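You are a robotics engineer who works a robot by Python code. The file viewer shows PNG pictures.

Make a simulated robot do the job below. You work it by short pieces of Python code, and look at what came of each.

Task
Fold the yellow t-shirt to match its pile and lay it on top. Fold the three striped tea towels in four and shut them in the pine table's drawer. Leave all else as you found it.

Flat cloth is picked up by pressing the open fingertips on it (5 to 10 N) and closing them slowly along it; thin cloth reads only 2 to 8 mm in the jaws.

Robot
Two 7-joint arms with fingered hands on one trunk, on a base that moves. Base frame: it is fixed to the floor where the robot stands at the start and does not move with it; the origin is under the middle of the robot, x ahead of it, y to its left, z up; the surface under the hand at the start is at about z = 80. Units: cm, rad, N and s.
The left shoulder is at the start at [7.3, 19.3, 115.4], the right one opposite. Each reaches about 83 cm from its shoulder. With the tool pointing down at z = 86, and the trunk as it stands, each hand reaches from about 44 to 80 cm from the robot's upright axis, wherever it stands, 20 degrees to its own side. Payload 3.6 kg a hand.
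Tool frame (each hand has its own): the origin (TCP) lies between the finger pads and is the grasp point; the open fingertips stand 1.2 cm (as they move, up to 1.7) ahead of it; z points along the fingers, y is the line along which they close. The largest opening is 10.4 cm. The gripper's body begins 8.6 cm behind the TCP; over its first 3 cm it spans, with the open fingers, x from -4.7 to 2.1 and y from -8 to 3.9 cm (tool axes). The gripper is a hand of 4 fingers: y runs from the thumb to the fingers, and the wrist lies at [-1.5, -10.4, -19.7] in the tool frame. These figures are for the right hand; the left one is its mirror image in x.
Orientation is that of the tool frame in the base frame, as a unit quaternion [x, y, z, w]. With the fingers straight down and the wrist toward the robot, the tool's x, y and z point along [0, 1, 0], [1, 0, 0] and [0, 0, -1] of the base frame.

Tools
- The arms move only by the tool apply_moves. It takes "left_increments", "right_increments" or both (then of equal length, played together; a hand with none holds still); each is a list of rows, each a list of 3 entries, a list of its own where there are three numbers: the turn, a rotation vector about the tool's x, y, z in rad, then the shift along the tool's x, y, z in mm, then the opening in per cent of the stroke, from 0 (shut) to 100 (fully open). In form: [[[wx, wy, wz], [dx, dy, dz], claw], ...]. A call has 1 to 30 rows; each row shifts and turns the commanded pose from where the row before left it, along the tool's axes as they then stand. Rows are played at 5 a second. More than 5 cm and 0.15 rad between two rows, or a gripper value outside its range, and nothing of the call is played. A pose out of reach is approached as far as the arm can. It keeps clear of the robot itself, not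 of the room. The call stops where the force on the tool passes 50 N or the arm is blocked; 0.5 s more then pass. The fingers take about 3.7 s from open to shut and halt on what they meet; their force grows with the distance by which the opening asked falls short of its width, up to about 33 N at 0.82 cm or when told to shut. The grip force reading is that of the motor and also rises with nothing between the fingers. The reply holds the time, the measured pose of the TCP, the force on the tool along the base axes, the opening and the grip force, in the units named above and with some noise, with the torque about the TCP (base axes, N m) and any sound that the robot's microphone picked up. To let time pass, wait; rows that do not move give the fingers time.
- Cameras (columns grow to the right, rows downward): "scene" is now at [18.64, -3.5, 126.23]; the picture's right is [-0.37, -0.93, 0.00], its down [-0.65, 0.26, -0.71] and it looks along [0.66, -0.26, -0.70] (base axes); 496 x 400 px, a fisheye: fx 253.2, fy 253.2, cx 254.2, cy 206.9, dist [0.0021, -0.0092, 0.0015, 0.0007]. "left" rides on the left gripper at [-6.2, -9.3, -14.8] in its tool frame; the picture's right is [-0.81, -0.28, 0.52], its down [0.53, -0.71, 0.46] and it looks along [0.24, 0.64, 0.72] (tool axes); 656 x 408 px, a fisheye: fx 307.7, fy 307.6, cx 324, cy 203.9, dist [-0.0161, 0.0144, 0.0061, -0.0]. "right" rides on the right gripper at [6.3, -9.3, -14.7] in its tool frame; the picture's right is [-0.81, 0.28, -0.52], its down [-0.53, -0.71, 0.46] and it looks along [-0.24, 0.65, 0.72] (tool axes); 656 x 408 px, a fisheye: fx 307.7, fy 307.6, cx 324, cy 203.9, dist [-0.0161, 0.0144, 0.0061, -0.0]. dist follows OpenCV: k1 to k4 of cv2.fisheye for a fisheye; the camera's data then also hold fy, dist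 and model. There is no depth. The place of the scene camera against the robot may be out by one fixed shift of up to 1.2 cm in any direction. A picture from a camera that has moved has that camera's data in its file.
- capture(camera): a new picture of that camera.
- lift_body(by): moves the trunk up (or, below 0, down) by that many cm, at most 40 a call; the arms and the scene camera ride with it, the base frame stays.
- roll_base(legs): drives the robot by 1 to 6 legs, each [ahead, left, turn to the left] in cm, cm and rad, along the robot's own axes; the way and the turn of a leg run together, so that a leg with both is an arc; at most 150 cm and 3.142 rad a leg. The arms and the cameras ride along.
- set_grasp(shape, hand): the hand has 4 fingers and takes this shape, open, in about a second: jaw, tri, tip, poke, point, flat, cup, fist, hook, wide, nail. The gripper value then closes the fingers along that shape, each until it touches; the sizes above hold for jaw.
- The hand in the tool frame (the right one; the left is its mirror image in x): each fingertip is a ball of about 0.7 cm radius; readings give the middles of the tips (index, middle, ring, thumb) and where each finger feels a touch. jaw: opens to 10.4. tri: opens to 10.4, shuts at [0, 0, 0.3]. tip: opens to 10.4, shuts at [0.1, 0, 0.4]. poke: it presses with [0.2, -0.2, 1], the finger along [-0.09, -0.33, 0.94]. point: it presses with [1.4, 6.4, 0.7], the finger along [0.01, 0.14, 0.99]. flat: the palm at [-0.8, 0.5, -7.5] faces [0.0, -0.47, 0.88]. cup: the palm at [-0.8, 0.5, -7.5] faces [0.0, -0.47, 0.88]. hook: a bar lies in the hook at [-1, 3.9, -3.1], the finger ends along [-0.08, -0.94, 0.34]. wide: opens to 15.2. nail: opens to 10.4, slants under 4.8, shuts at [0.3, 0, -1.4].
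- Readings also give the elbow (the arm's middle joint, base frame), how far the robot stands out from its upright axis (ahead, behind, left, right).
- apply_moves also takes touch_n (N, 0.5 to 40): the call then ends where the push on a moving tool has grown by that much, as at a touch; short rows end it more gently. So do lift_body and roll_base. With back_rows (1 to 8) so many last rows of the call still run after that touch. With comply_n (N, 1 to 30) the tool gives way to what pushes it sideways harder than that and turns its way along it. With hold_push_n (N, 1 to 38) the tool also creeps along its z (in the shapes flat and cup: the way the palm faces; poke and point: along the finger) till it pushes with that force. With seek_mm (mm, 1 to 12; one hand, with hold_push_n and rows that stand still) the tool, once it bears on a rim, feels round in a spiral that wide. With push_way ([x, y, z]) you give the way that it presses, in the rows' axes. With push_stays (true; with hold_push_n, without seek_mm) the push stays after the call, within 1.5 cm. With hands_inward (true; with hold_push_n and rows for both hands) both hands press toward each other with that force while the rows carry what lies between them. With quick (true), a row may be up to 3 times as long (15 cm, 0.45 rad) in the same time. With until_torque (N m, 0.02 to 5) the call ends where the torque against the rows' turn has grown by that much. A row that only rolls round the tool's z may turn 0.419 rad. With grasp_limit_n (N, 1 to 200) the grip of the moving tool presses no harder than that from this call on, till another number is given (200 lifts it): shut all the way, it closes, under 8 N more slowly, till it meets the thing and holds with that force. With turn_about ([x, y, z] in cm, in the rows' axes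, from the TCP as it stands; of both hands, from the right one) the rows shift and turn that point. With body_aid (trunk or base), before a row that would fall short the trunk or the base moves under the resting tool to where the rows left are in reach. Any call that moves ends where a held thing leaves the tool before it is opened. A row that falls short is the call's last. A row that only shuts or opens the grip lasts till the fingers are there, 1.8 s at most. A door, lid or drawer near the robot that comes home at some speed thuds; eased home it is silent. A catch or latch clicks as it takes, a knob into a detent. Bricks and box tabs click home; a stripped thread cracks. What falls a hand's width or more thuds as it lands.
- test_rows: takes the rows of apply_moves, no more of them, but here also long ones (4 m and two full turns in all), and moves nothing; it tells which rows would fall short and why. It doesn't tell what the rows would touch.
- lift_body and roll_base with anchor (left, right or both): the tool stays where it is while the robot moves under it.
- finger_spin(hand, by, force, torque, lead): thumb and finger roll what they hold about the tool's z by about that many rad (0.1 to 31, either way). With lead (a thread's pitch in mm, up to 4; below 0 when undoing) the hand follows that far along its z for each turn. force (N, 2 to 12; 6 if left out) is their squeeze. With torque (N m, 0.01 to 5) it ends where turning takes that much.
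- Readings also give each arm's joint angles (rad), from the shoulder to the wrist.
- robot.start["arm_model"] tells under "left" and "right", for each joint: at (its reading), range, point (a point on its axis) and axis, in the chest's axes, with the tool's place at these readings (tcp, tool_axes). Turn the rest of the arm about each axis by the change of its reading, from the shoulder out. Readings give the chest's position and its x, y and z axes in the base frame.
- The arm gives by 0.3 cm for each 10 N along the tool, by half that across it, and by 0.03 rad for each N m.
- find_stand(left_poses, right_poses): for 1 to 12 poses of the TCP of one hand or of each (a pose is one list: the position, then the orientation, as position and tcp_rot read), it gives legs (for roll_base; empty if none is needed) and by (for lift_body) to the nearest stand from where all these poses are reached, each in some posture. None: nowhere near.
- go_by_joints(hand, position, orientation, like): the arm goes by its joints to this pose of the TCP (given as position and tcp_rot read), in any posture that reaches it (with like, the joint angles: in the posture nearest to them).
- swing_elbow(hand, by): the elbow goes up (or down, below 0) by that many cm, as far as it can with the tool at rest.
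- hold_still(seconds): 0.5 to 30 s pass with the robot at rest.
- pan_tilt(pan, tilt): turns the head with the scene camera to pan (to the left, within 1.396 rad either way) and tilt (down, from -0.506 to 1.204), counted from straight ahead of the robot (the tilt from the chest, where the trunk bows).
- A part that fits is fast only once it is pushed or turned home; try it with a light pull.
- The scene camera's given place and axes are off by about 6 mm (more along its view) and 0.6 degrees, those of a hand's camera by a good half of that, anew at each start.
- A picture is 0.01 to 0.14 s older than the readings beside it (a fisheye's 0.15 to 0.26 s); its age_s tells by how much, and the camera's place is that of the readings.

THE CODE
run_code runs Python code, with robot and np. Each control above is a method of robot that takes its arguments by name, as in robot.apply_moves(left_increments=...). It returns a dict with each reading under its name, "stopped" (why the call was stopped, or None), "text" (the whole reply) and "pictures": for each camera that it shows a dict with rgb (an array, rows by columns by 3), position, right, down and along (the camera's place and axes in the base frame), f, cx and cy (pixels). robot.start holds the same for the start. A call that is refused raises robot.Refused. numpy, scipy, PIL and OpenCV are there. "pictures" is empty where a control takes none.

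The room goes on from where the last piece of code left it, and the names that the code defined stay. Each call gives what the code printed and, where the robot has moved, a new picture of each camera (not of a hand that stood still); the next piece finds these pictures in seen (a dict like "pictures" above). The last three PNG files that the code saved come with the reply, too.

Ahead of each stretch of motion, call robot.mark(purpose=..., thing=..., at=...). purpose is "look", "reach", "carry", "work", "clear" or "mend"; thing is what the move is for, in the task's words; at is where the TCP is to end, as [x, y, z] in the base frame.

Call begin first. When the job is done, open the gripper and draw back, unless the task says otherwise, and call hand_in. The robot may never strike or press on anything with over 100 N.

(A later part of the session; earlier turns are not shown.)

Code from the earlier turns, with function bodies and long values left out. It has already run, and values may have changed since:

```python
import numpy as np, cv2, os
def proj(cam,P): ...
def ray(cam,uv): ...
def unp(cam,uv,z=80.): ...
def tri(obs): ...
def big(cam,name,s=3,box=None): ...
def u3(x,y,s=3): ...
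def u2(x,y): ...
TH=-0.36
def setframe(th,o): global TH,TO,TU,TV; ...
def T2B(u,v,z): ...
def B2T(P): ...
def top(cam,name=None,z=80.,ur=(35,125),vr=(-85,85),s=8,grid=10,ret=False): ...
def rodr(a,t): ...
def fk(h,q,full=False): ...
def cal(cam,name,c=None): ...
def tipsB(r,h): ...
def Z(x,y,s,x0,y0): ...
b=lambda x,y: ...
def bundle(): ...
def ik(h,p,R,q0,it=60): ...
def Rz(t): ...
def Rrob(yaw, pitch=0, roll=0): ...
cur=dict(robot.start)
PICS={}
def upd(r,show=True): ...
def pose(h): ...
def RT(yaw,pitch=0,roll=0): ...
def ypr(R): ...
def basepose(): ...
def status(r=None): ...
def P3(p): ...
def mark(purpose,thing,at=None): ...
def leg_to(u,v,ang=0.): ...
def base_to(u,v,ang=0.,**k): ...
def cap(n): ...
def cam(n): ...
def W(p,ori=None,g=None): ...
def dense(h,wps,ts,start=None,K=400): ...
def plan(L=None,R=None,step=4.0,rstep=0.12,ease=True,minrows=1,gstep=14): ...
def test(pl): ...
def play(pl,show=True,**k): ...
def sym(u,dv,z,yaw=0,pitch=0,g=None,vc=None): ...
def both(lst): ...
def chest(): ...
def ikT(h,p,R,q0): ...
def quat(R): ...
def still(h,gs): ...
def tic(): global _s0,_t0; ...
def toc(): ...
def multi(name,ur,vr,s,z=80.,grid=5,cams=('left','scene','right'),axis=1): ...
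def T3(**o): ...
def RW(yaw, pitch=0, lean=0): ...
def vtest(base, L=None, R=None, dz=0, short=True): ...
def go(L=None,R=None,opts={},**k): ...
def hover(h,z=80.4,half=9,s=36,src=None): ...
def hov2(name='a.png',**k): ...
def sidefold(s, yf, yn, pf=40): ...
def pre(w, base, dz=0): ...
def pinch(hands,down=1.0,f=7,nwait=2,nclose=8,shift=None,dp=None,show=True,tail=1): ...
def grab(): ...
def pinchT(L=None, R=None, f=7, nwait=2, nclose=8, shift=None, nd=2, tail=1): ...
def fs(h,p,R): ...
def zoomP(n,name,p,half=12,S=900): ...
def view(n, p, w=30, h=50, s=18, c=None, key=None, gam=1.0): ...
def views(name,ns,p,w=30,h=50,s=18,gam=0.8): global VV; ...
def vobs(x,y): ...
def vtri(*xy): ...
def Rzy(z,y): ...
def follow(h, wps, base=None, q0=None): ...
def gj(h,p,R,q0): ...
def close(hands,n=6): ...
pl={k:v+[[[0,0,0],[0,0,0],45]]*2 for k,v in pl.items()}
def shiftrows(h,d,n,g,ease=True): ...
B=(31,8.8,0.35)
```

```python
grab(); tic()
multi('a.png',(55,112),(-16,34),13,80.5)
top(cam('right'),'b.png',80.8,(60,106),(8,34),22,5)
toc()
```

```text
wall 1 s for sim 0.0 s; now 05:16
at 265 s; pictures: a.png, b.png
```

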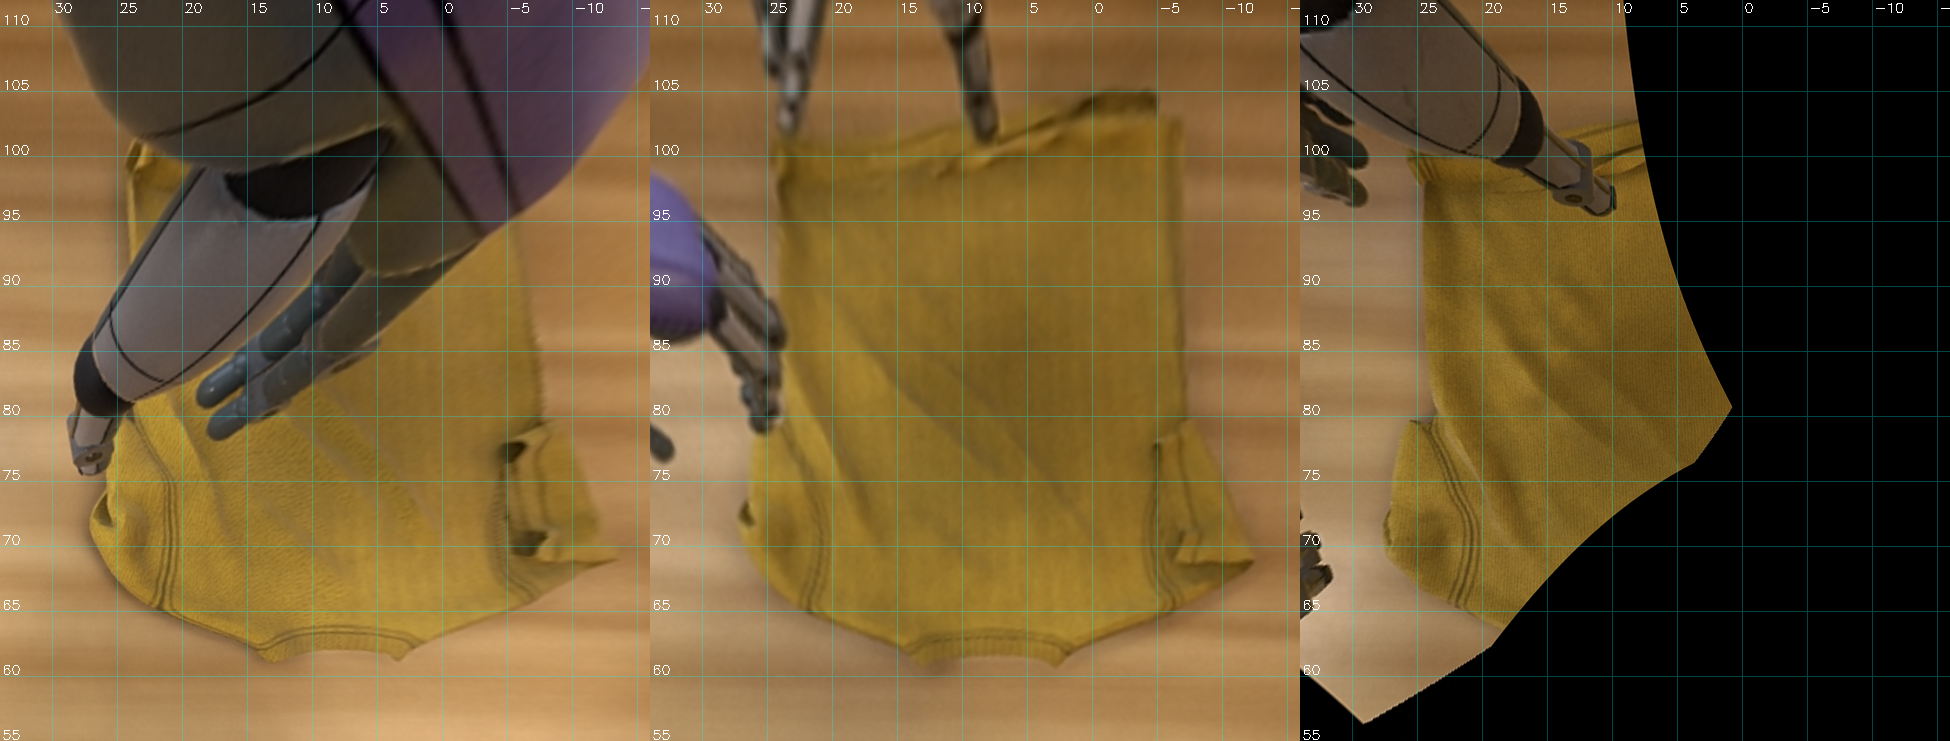

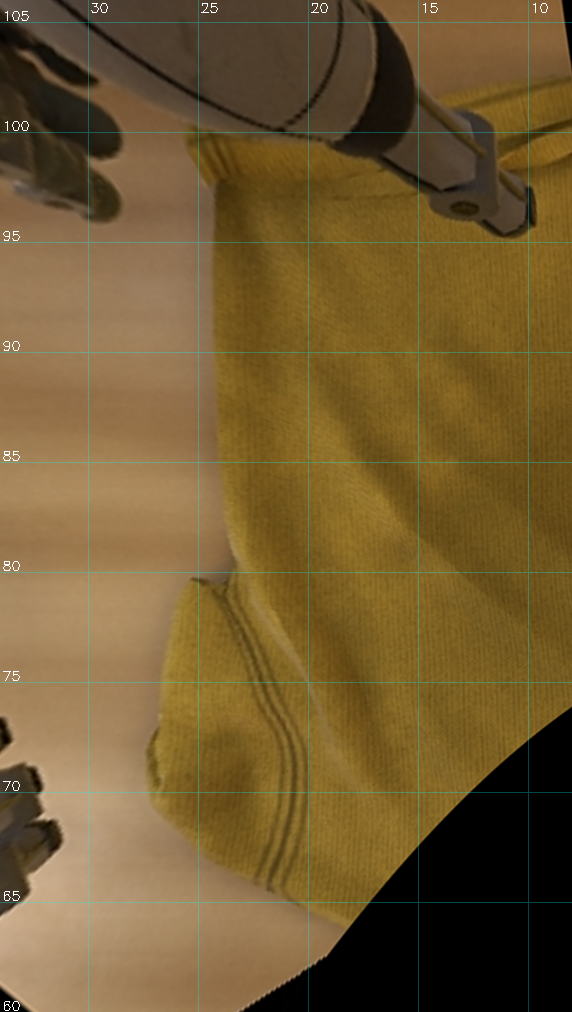

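```python
tic()
mark('reach','yellow t-shirt',(72,24.7,82))
go(L=[W((72.2,25.1,85.5),RT(-75,3),42),W((72,24.8,83.2),RT(-76,3),42)],R=[W((92.8,16.1,85.5),RW(88,10),100),W((93.5,16.3,82.3),RW(89,10),100)],step=2.5)
mark('work','yellow t-shirt',(72.4,23.2,81.3))
pinchT(L=((72,24.8,82.0),None),shift={'left':1.6},nd=2,nwait=2)
mark('work','yellow t-shirt',(106,16.3,81.8))
go(R=[W((95.5,16.3,81.85),RW(89,10),100),W((101,16.3,81.8),RW(89,14)),W((106,16.3,81.8),RW(89,22)),W((105,18,85.5),RW(84,18),80),W((101,21.5,87),RT(68,3),36)],step=2.2,gstep=11)
toc()
```

```text
L [72.  24.8 83.1] ypr [-76.   3.  -0.] w 4.44 gf 0.0 F [-0.4  0.   0.1] q [1.78, 0.67, -1.6, 1.79, 1.75, -0.85, -0.74] elb [ 49.  54. 108.]
  R [93.6 16.3 82.2] ypr [ 89.   0. -10.] w 9.98 gf 0.0 F [-0.4 -0.9  0.4] q [1.77, 0.75, -1.51, 1.38, 1.67, -0.76, -0.77] elb [ 74. -16. 108.]
  base [31.109  9.037  0.366] t 266.6 chest [ 36.3  10.9 116.3]
  L [72.5 23.1 81.2] ypr [-76.   3.   0.] w 1.32 gf 12.0 F [-1.2  0.5  8.2] q [1.74, 0.61, -1.61, 1.75, 1.7, -0.81, -0.73] elb [ 50.  53. 106.]
  R [93.5 16.3 82.3] ypr [ 89.   0. -10.] w 9.98 gf 0.0 F [-0.2 -0.7  0.3] q [1.77, 0.76, -1.51, 1.38, 1.67, -0.76, -0.76] elb [ 74. -16. 108.]
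  base [31.109  9.037  0.366] t 269.7 chest [ 36.2  10.9 116.3]
left_increments [[-0.64, 0.96, 0.34], [1.11, 1.1, 0.23], [2.72, 0.84, 0.05], [-0.1, -0.63, 0.06]]
  L [72.5 23.1 81.2] ypr [-76.   3.   0.] w 1.09 gf 11.6 F [-1.  -0.5  9. ] q [1.74, 0.61, -1.6, 1.75, 1.7, -0.81, -0.73] elb [ 50.  53. 106.]
  R [101.   21.5  87. ] ypr [68.  3.  0.] w 3.81 gf 0.0 F [-0.  -0.5  0.1] q [1.89, 0.48, -1.5, 0.88, 1.81, -0.83, -0.58] elb [ 76.  -7. 110.]
  base [31.109  9.037  0.366] t 273.1 chest [ 36.2  10.9 116.3]
wall 211 s for sim 7.8 s; now 05:20
at 273 s; pictures: scene, right, left
```

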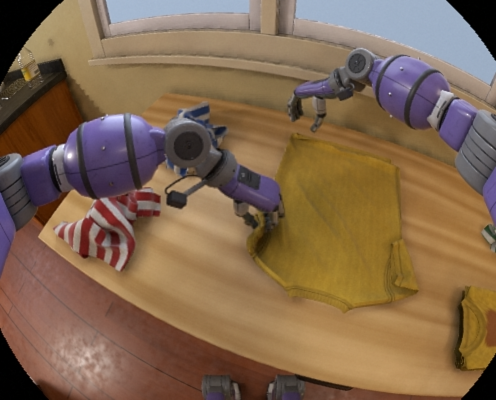

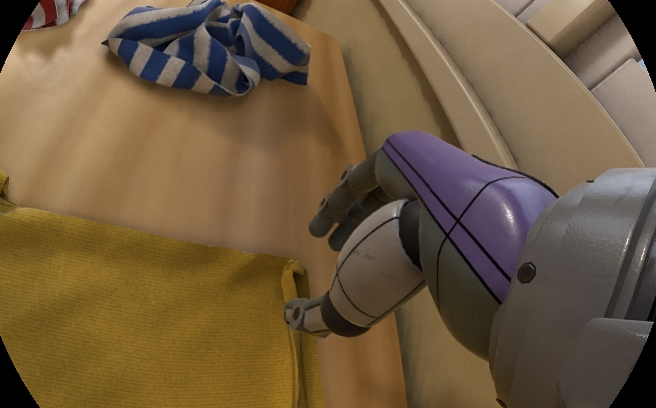

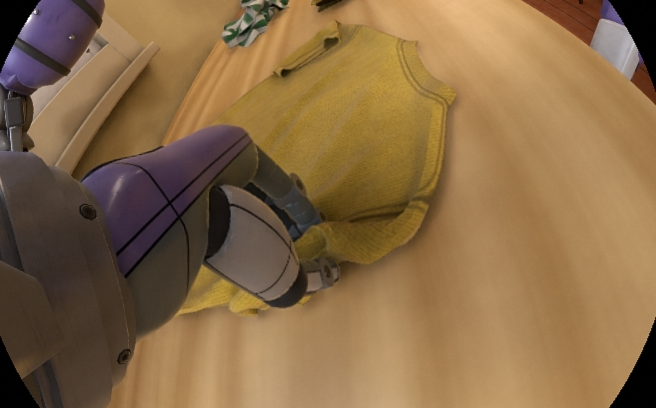

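```python
grab(); tic()
multi('a.png',(55,112),(-16,34),13,80.5)
views('b.png',['scene','right'],(101,19,81),w=24,h=20,s=35)
toc()
```

```text
wall 1 s for sim 0.0 s; now 05:20
at 273 s; pictures: a.png, b.png
```

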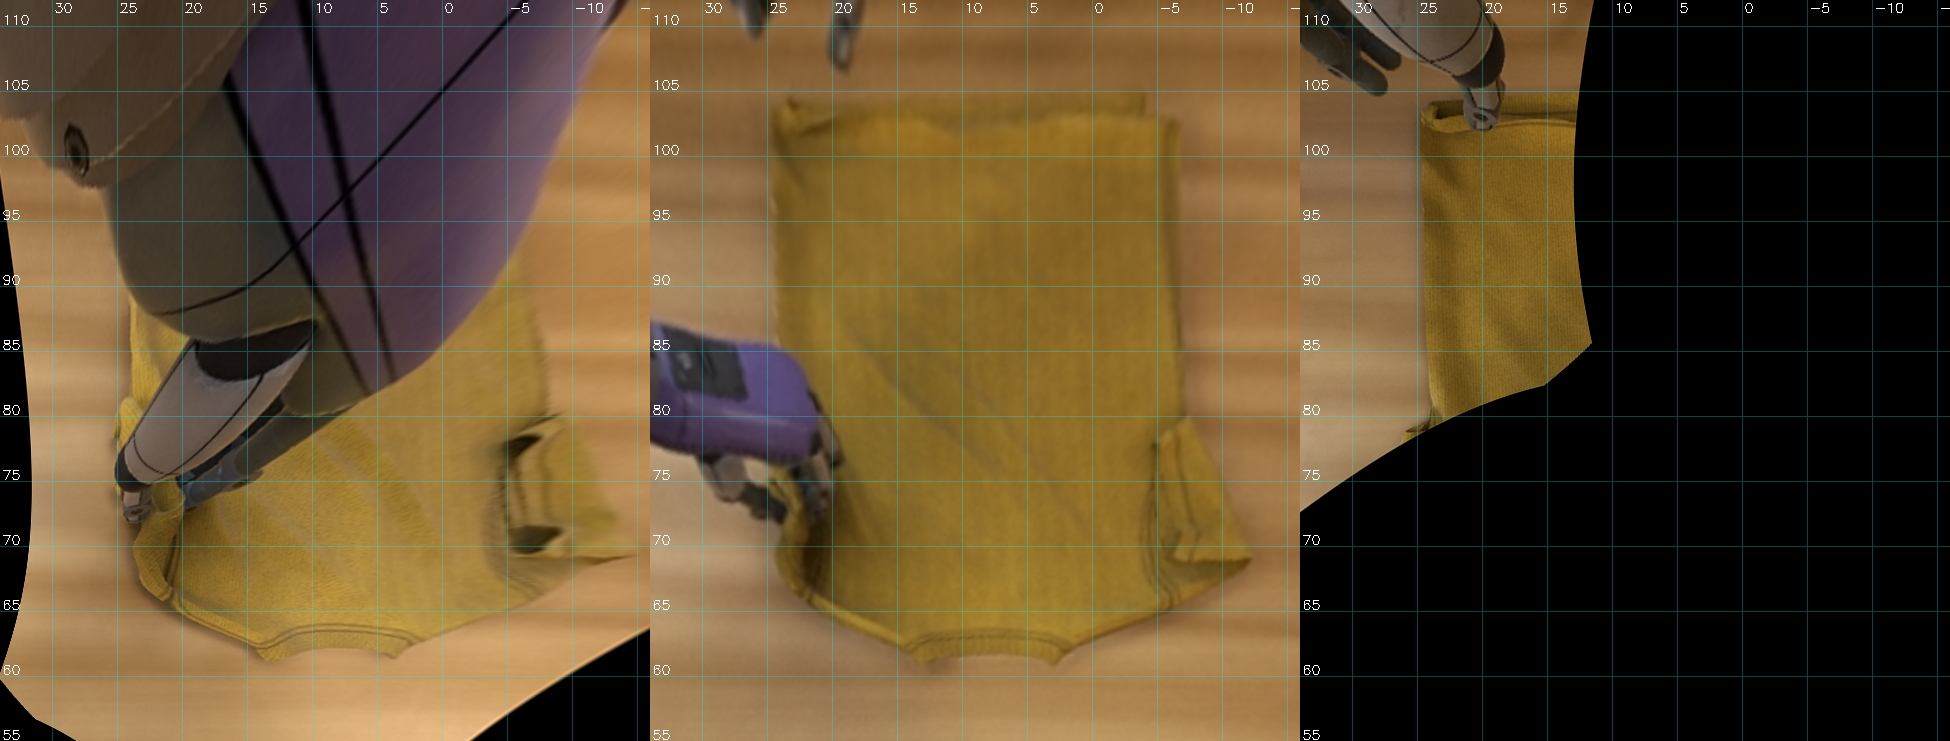

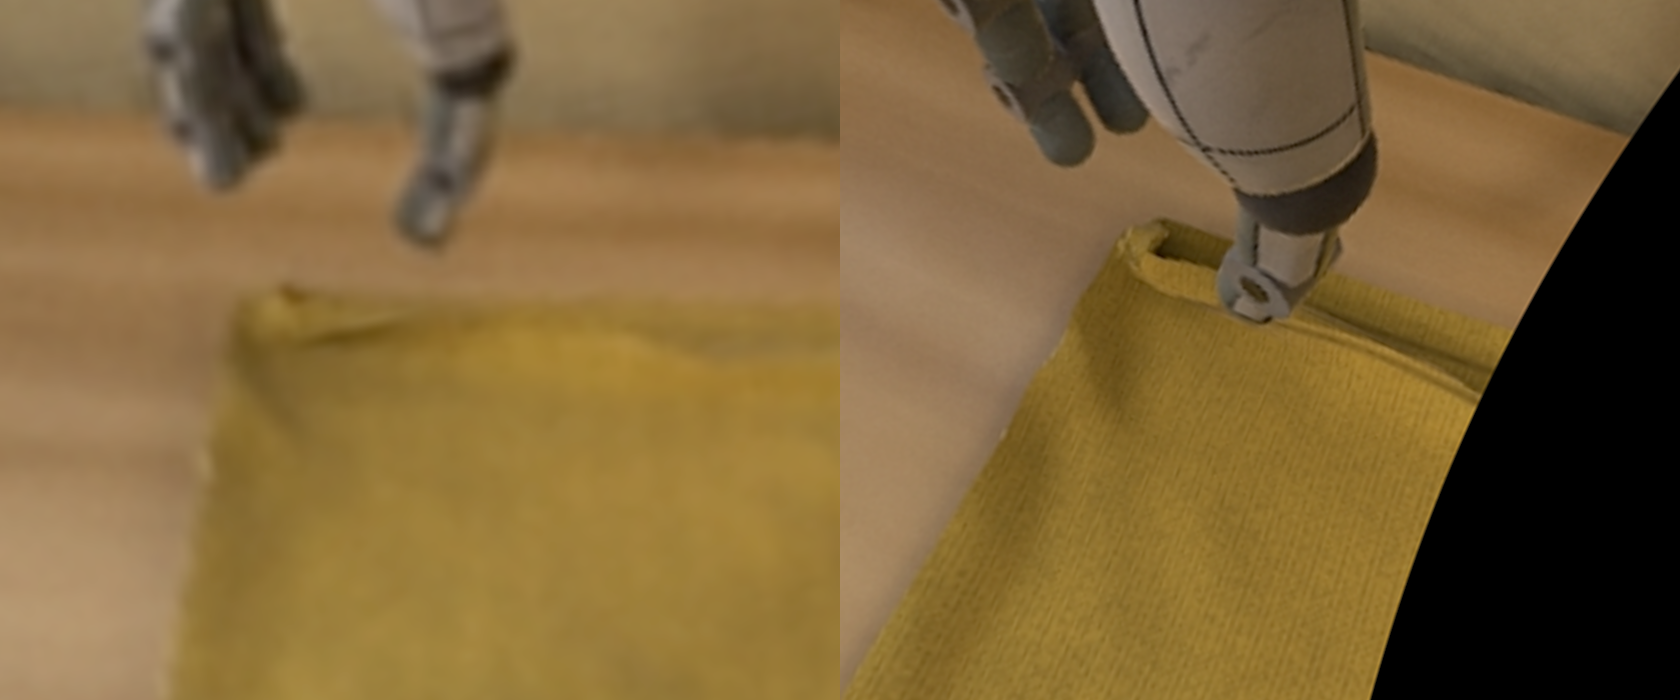

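```python
tic()
mark('reach','yellow t-shirt',(99,21.6,81.8))
go(R=[W((99,21.6,83.2),RT(68,3),31)],step=2.5)
pinchT(R=((99,21.6,81.9),None),shift={'right':-1.0},nd=2,nwait=2)
toc()
```

```text
L [72.5 23.1 81.2] ypr [-76.   3.   0.] w 1.09 gf 11.5 F [-1.1 -0.6  9. ] q [1.74, 0.61, -1.6, 1.75, 1.7, -0.81, -0.73] elb [ 50.  53. 106.]
  R [98.9 21.7 83.2] ypr [68.  3.  0.] w 3.3 gf 0.1 F [-0.4 -0.6  0.3] q [1.82, 0.51, -1.52, 0.98, 1.75, -0.74, -0.51] elb [ 75.  -9. 108.]
  base [31.109  9.037  0.366] t 274.2 chest [ 36.3  10.9 116.3]
  L [72.5 23.1 81.2] ypr [-76.   3.   0.] w 1.09 gf 11.5 F [-0.6 -0.6  8.7] q [1.74, 0.61, -1.6, 1.75, 1.7, -0.81, -0.73] elb [ 50.  53. 106.]
  R [98.8 20.9 81.1] ypr [68.  4.  0.] w 1.04 gf 11.2 F [1.  0.4 7.7] q [1.77, 0.52, -1.49, 0.98, 1.75, -0.71, -0.55] elb [ 75.  -9. 107.]
  base [31.109  9.037  0.366] t 277.3 chest [ 36.2  10.9 116.3]
right_increments [[0.67, 0.92, 0.3], [-1.13, 0.82, 0.19], [-2.69, 0.58, -0.04], [0.2, -0.55, 0.03]]
wall 178 s for sim 4.2 s; now 05:23
at 277 s; pictures: scene, right
```

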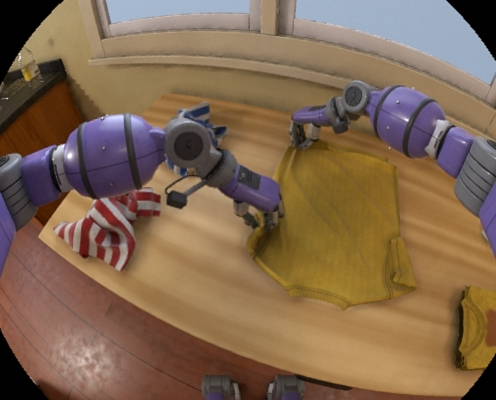

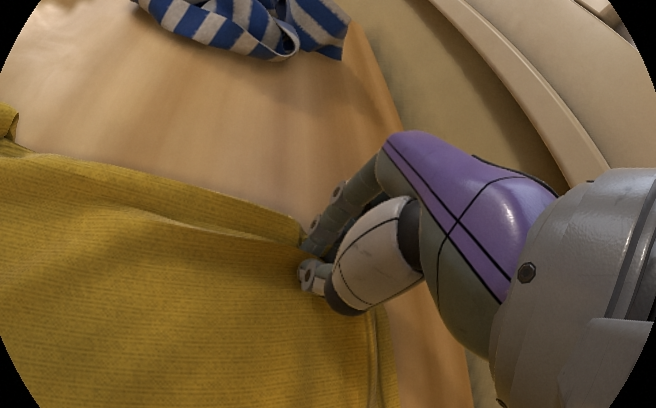

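```python
tic()
mark('work','yellow t-shirt',(72.5,10.9,83.2))
go(L=[W((72.5,21.3,84.8),RT(-78,0)),W((72.5,17,86.6),RT(-80,-8)),W((72.5,13.3,85.4),RT(-83,-18)),W((72.5,10.9,83.3),RT(-85,-25))],
   R=[W((98.8,19.4,83.6),RT(69,10)),W((98.9,16.7,85),RT(72,22)),W((99,14.2,84.3),RT(76,33)),W((99,12.1,83),RT(78,40))],step=2.0,rstep=0.09)
toc()
```

```text
L [72.4 11.  82.8] ypr [-86. -25.  -1.] w 0.84 gf 11.8 F [-0.6  0.4 -0.6] q [1.98, -0.02, -1.78, 1.52, 1.55, -1.17, -0.3] elb [ 61.  37. 112.]
  R [98.9 12.  82.5] ypr [78. 40.  0.] w 0.43 gf 11.8 F [-0.4 -0.3 -0.2] q [1.29, 0.68, -0.77, 0.87, 2.41, -0.96, -1.67] elb [ 69. -16.  99.]
  base [31.112  9.027  0.366] t 279.8 chest [ 36.3  10.9 116.3]
wall 108 s for sim 2.5 s; now 05:25
at 280 s; pictures: scene, right, left
```

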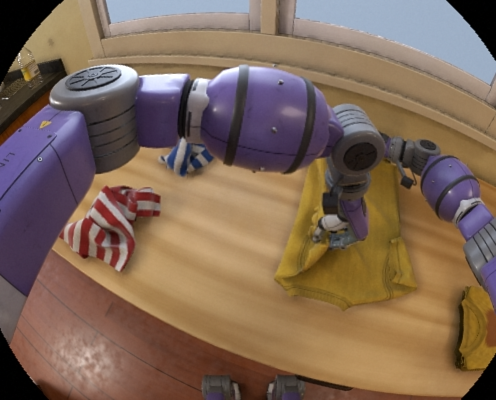

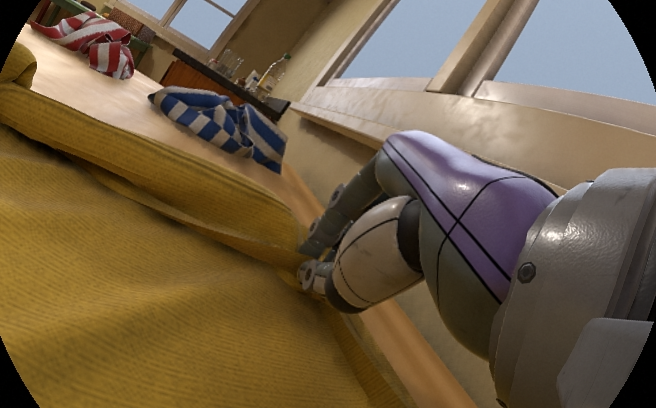

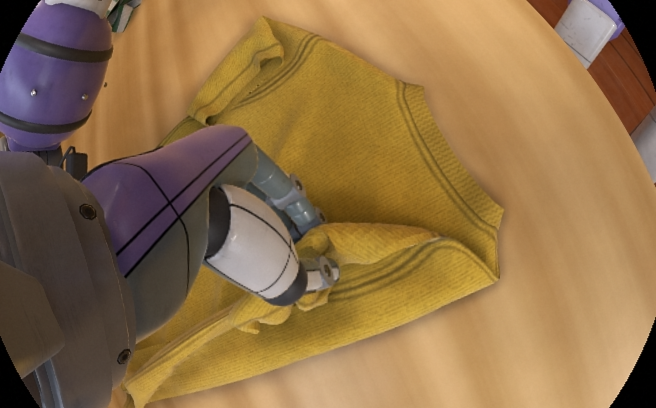

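```python
grab(); tic()
multi('a.png',(55,112),(-16,34),13,80.8,cams=('left','scene'))
toc()
```

```text
wall 0 s for sim 0.0 s; now 05:25
at 280 s; pictures: a.png
```

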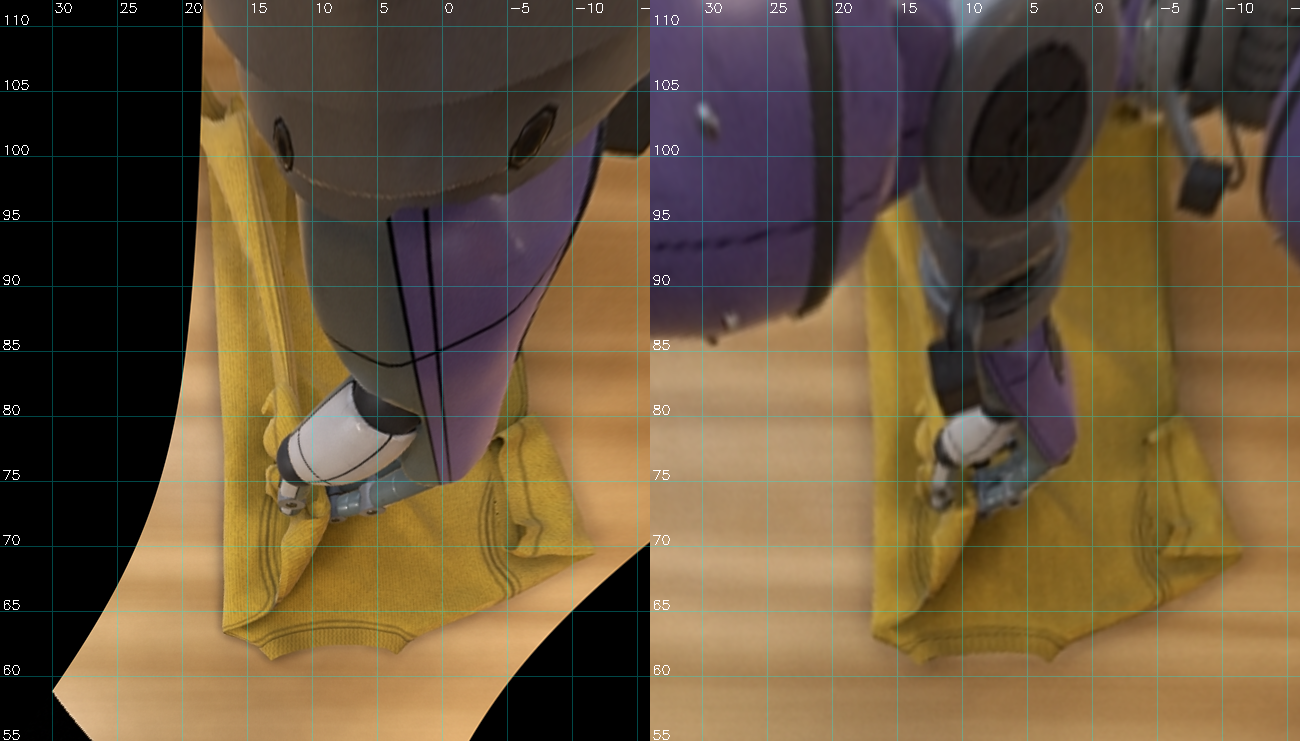

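```python
tic()
mark('clear','yellow t-shirt',(72,8,93))
go(L=[W((72.5,10.6,82.8),RT(-85,-25),0),W((72.6,9.4,82.8),RT(-85,-20),24),W((72.8,5.0,82.8),RT(-85,-10),30),W((72.8,1.0,83.2),RT(-85,-5),32),W((72.5,0.5,86),RT(-80,-3),34),W((73,14,94),RT(-62,0),34)],
   R=[W((99,10.9,82.3),RT(77,38),0),W((99,9.6,82.3),RT(77,30),20),W((99,6.2,82.4),RT(75,12),22),W((99,3.5,84),RT(70,5),26),W((97.5,1.5,88),RT(68,2),30),W((91,-1,94),RT(68,0),40)],step=2.4,rstep=0.11,gstep=6)
toc()
```

```text
L [72.9 14.  93.9] ypr [-62.   0.   0.] w 3.44 gf 0.0 F [-0.2  0.   0.1] q [1.9, 0.41, -1.43, 1.95, 1.38, -1.04, 0.09] elb [ 55.  49. 110.]
  R [91.1 -1.1 93.9] ypr [68.  0.  0.] w 4.1 gf 0.0 F [-0.2 -0.7  0.1] q [1.78, 1.27, -1.26, 1.7, 1.78, -1.02, -0.49] elb [ 66. -29. 113.]
  base [31.112  9.027  0.366] t 284.5 chest [ 36.3  10.9 116.3]
wall 89 s for sim 4.7 s; now 05:27
at 284 s; pictures: scene, right, left
```

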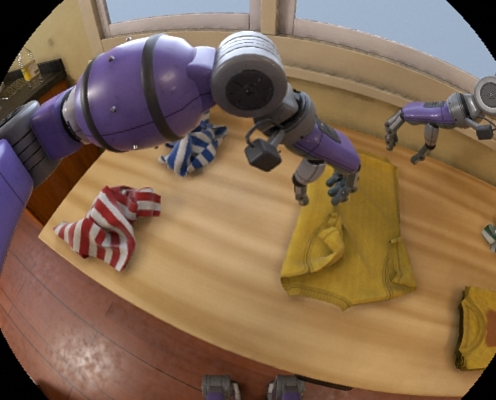

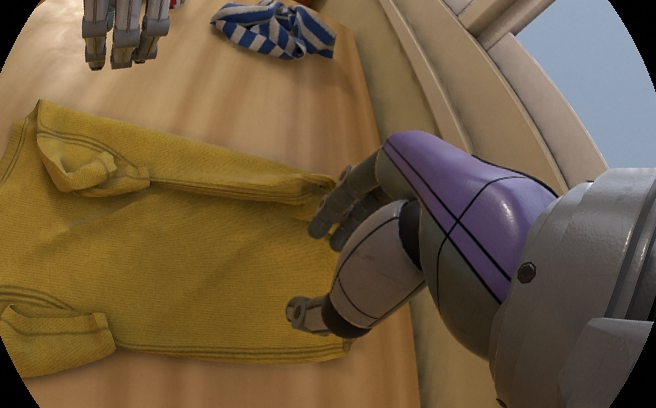

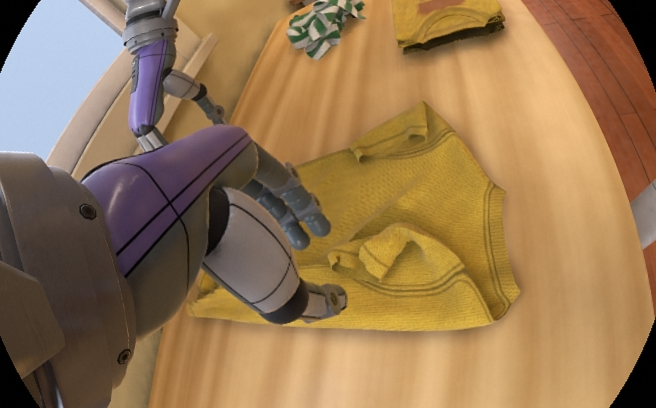

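```python
grab(); tic()
multi('a.png',(57,110),(-16,24),15,80.8)
views('b.png',['left','scene','right'],(73,9,82),w=22,h=20,s=28)
toc()
```

```text
wall 1 s for sim 0.0 s; now 05:27
at 284 s; pictures: a.png, b.png
```

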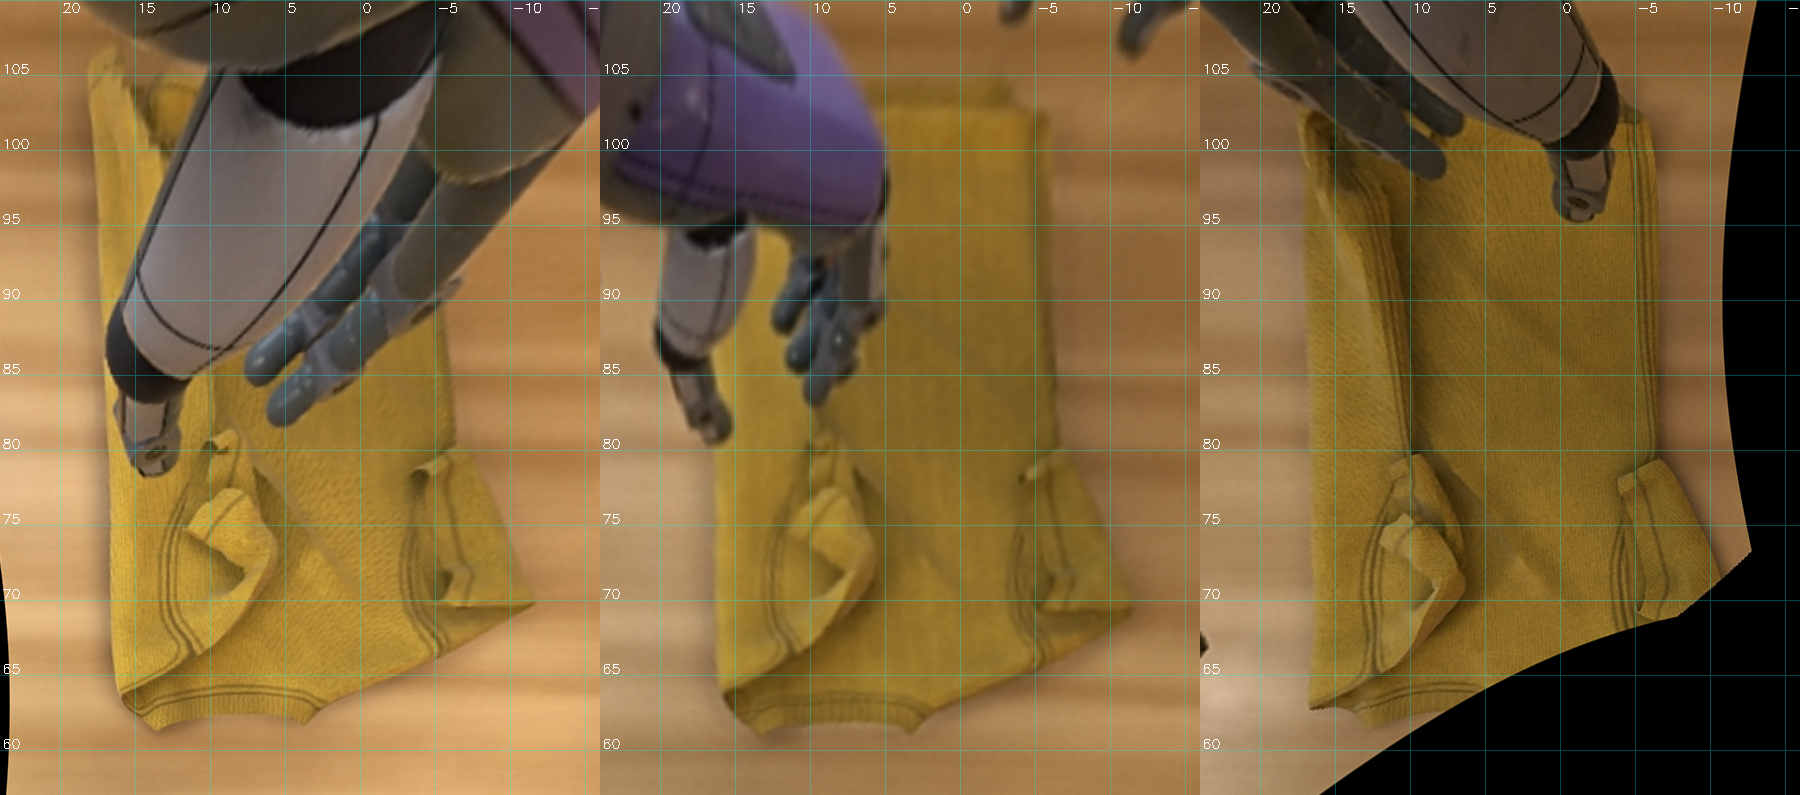

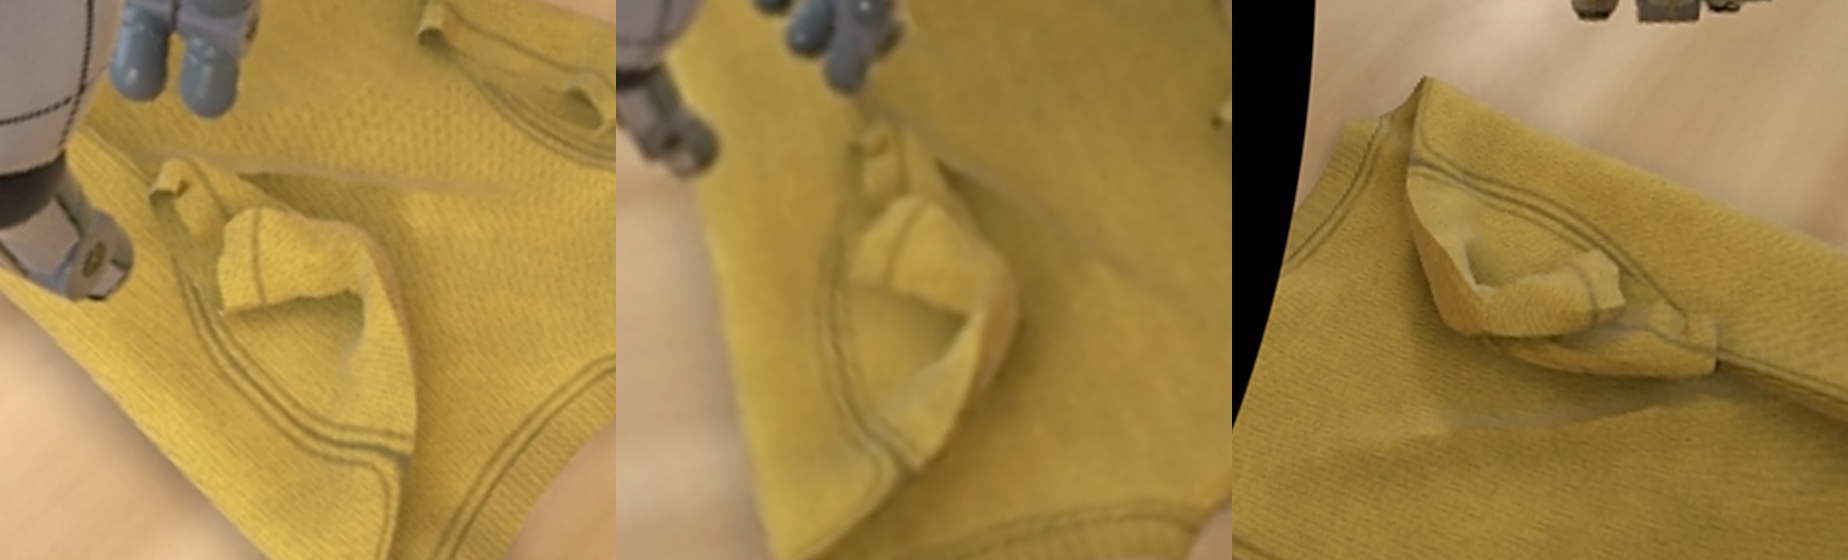

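```python
tic()
B=(31,8.3,-0.35)
mark('reach','yellow t-shirt',(99,17,86))
base_to(*B,anchor='both')
go(L=[W((84,23,93),RT(-62,6),32),W((97,19.5,89),RT(-66,12),30),W((99,17.6,85.5),RT(-68,14),30)],R=[W((82,-3,94),RT(70,-3),42),W((74,6,90),RT(74,-12),44),W((72.5,10.3,87),RT(75,-18),44)],step=3.8)
toc()
```

```text
L [73.  13.5 93.9] ypr [-63.  -0.  -0.] w 3.44 gf 0.1 F [-0.3  0.1  0. ] q [1.79, 1.51, -1.35, 2.48, 1.32, -0.92, 0.31] elb [ 60.  51. 115.]
  R [90.9 -1.7 94. ] ypr [67. -0.  0.] w 4.1 gf 0.1 F [-0.5 -0.9  0.2] q [1.94, 0.0, -1.3, 0.81, 1.75, -1.21, -0.83] elb [ 61. -21. 112.]
  base [30.629  8.347 -0.363] t 291.2 chest [ 36.2   6.2 116.3]
  L [99.  17.5 85.5] ypr [-68.  14.   0.] w 3.16 gf 0.1 F [-0.6 -0.3  0.7] q [1.64, 1.09, -1.34, 1.22, 2.24, -0.77, -1.12] elb [ 69.  43. 109.]
  R [72.5 10.3 87. ] ypr [ 75. -18.   0.] w 4.58 gf 0.1 F [-0.5 -0.6  0.6] q [1.9, -0.02, -1.58, 1.58, 1.42, -1.23, -0.08] elb [ 61. -20. 110.]
  base [30.629  8.347 -0.363] t 293.8 chest [ 36.1   6.2 116.2]
wall 13 s for sim 9.3 s; now 05:28
at 294 s; pictures: scene, right, left
```

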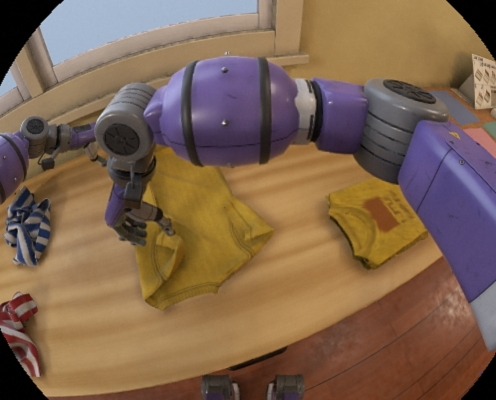

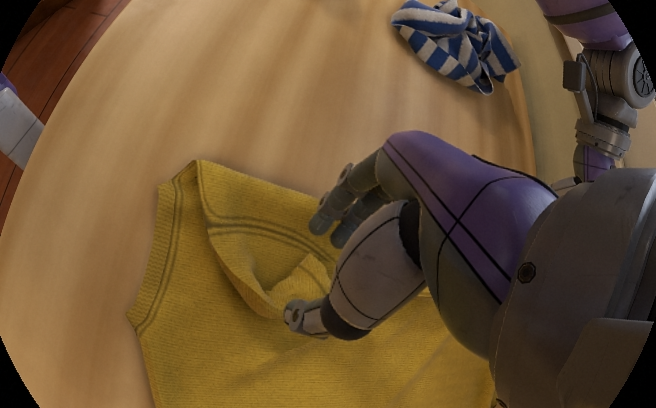

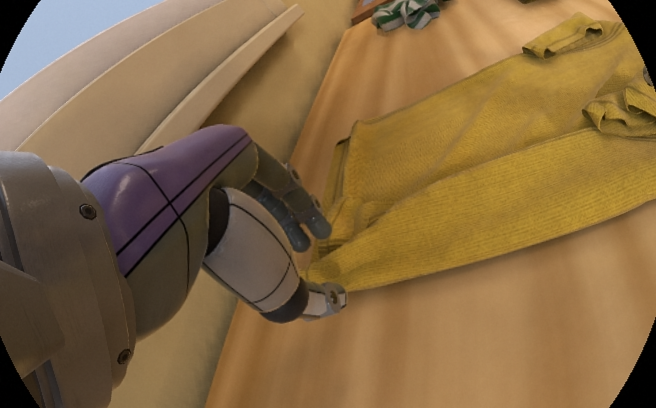

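```python
grab(); tic()
multi('a.png',(57,110),(-16,24),15,81.2)
big(PICS['left'],'b.png',4,(270,100,520,330))
print(B2T(tipsB(cur,'left')).round(1),B2T(tipsB(cur,'right')).round(1))
toc()
```

```text
[[ 99.2  15.2  85.7]
 [100.9  15.8  85.7]
 [102.4  16.5  86.1]
 [ 98.2  19.5  84.7]] [[72.6 13.1 85.7]
 [74.2 12.7 85.6]
 [75.9 12.4 86.1]
 [71.6  7.4 87.7]]
wall 1 s for sim 0.0 s; now 05:28
at 294 s; pictures: a.png, b.png
```

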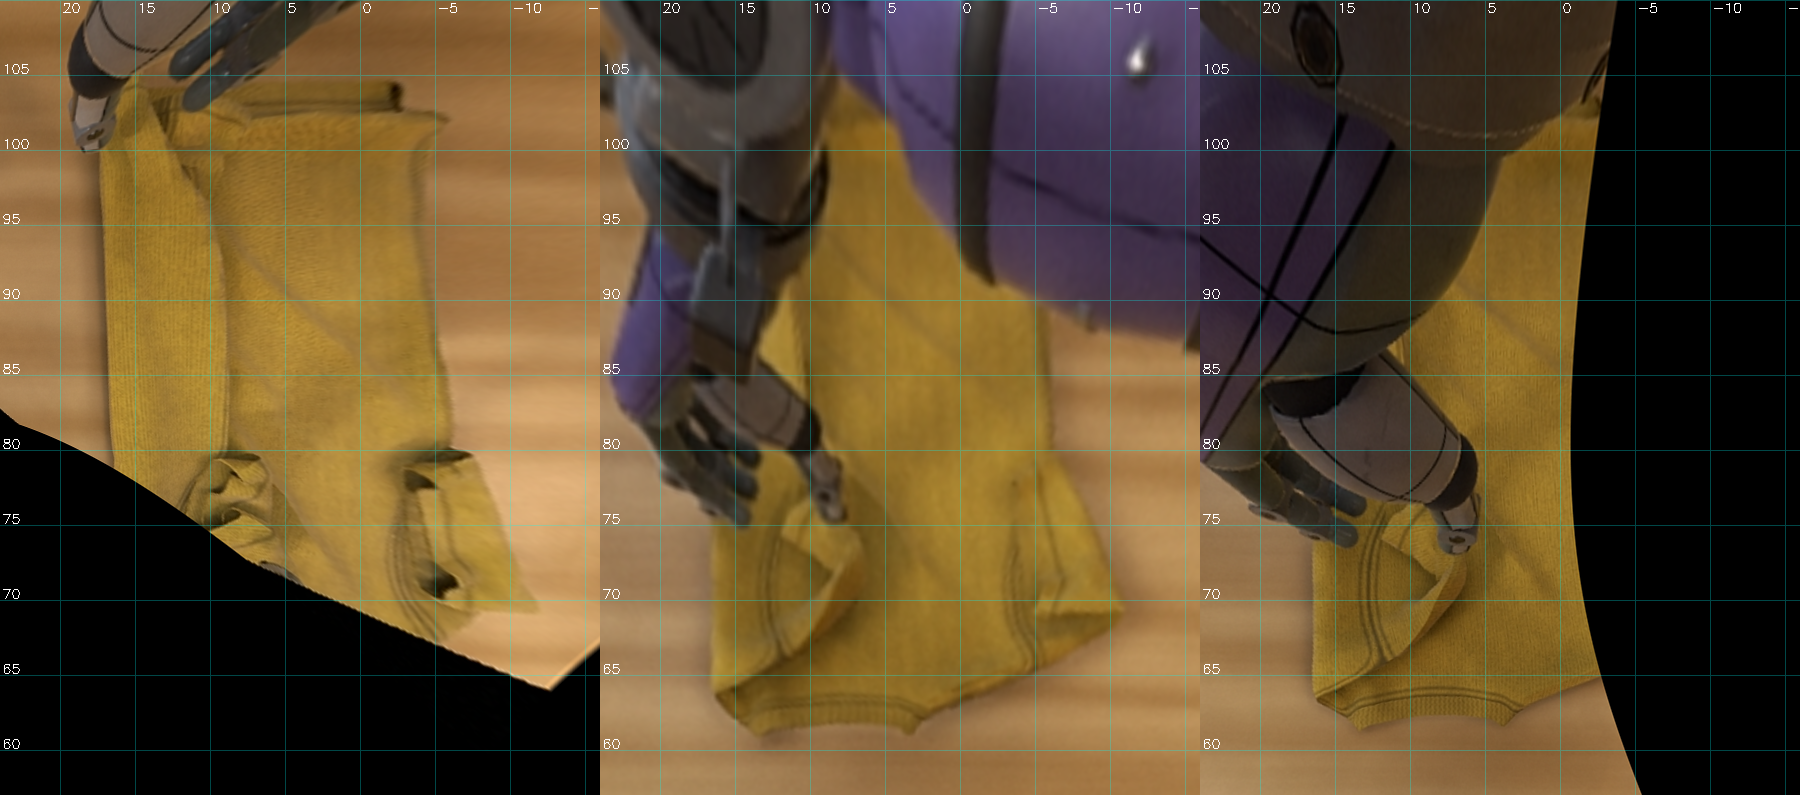

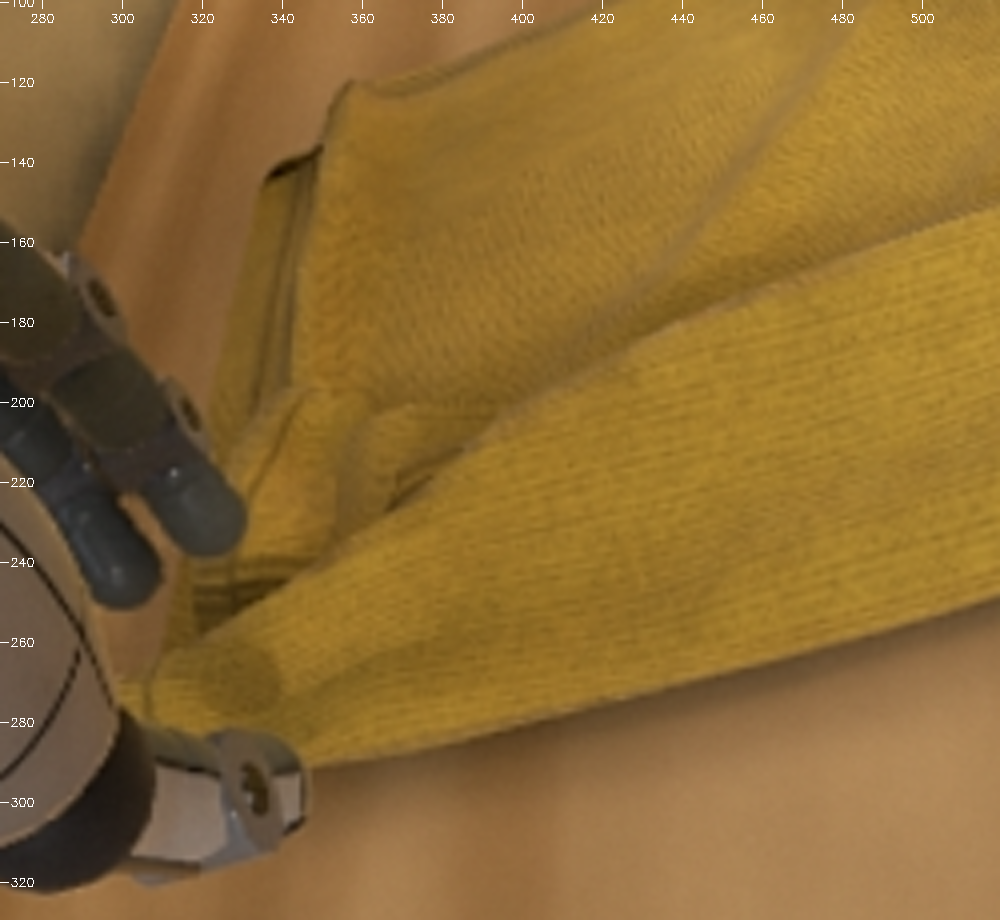

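```python
tic()
mark('work','yellow t-shirt',(99.3,12.3,81.6))
go(L=[W((99.2,15,83.6),RT(-68,8),30),W((99.3,12.3,82.2),RT(-68,3),30)],R=[W((72.4,10.4,85),RT(75,-18),44),W((72.3,10.4,83.6),RT(75,-18),44)],step=2.2)
play(still('left',[30]*3),hold_push_n=5)
mark('work','yellow t-shirt',(72.3,-16,86))
go(R=[W((72.2,5,83.4),RT(75,-18)),W((72.0,-2,83.1),RT(75,-18)),W((72,-8,82.95),RT(75,-18)),W((72,-15,83.0),RT(75,-18)),W((72.3,-16.5,85),RT(75,-12)),W((72.5,-14.5,87),RT(75,0),40)],step=2.4)
toc()
```

```text
L [99.3 12.4 82.2] ypr [-68.   3.  -0.] w 3.16 gf 0.2 F [-0.5  0.4  0.5] q [1.76, 0.9, -1.49, 1.15, 1.96, -0.79, -0.83] elb [ 72.  37. 109.]
  R [72.3 10.4 83.6] ypr [ 75. -18.  -0.] w 4.58 gf 0.1 F [-0.3 -0.2  0.4] q [1.86, -0.02, -1.64, 1.56, 1.37, -1.17, -0.08] elb [ 60. -20. 108.]
  base [30.629  8.347 -0.363] t 295.0 chest [ 36.1   6.2 116.3]
  L [99.3 12.4 81.7] ypr [-68.   3.  -0.] w 3.16 gf 0.1 F [-0.2  0.2  0.9] q [1.74, 0.9, -1.48, 1.14, 1.97, -0.78, -0.84] elb [ 72.  37. 108.]
  R [72.3 10.4 83.6] ypr [ 75. -18.  -0.] w 4.58 gf 0.2 F [-0.5 -0.3  0.5] q [1.86, -0.02, -1.64, 1.56, 1.37, -1.17, -0.08] elb [ 60. -20. 108.]
  base [30.629  8.347 -0.363] t 296.0 chest [ 36.2   6.2 116.3]
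  L [99.3 12.4 81.7] ypr [-68.   3.  -0.] w 3.16 gf 0.1 F [-0.2  0.2  0.7] q [1.74, 0.89, -1.48, 1.14, 1.97, -0.78, -0.84] elb [ 72.  37. 108.]
  R [ 72.5 -14.6  87.1] ypr [75. -0.  0.] w 4.21 gf 0.0 F [-0.4 -0.7  0. ] q [1.79, 0.76, -1.45, 1.74, 1.82, -1.06, -0.84] elb [ 46. -39. 109.]
  base [30.629  8.347 -0.363] t 299.6 chest [ 36.1   6.2 116.4]
wall 153 s for sim 5.8 s; now 05:31
at 300 s; pictures: scene, right, left
```

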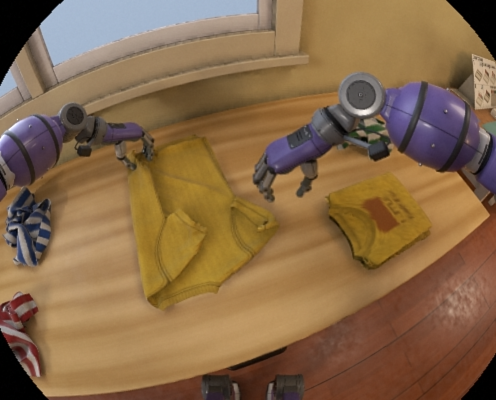

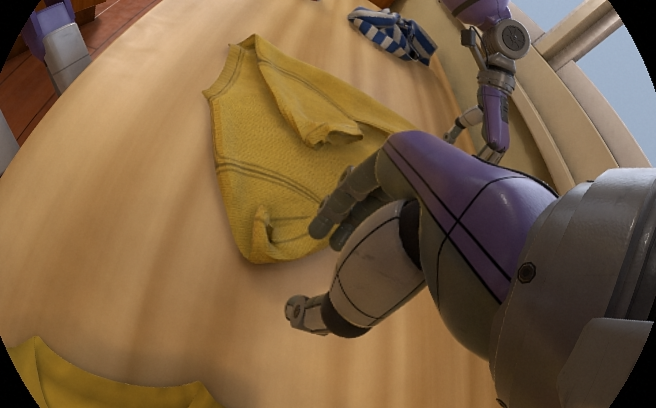

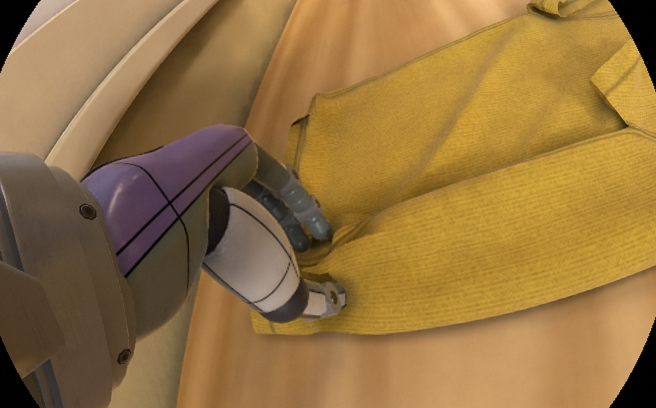

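```python
grab(); tic()
multi('a.png',(57,110),(-18,22),15,80.8)
big(PICS['right'],'b.png',5,(190,110,370,290))
toc()
```

```text
wall 1 s for sim 0.0 s; now 05:31
at 300 s; pictures: a.png, b.png
```

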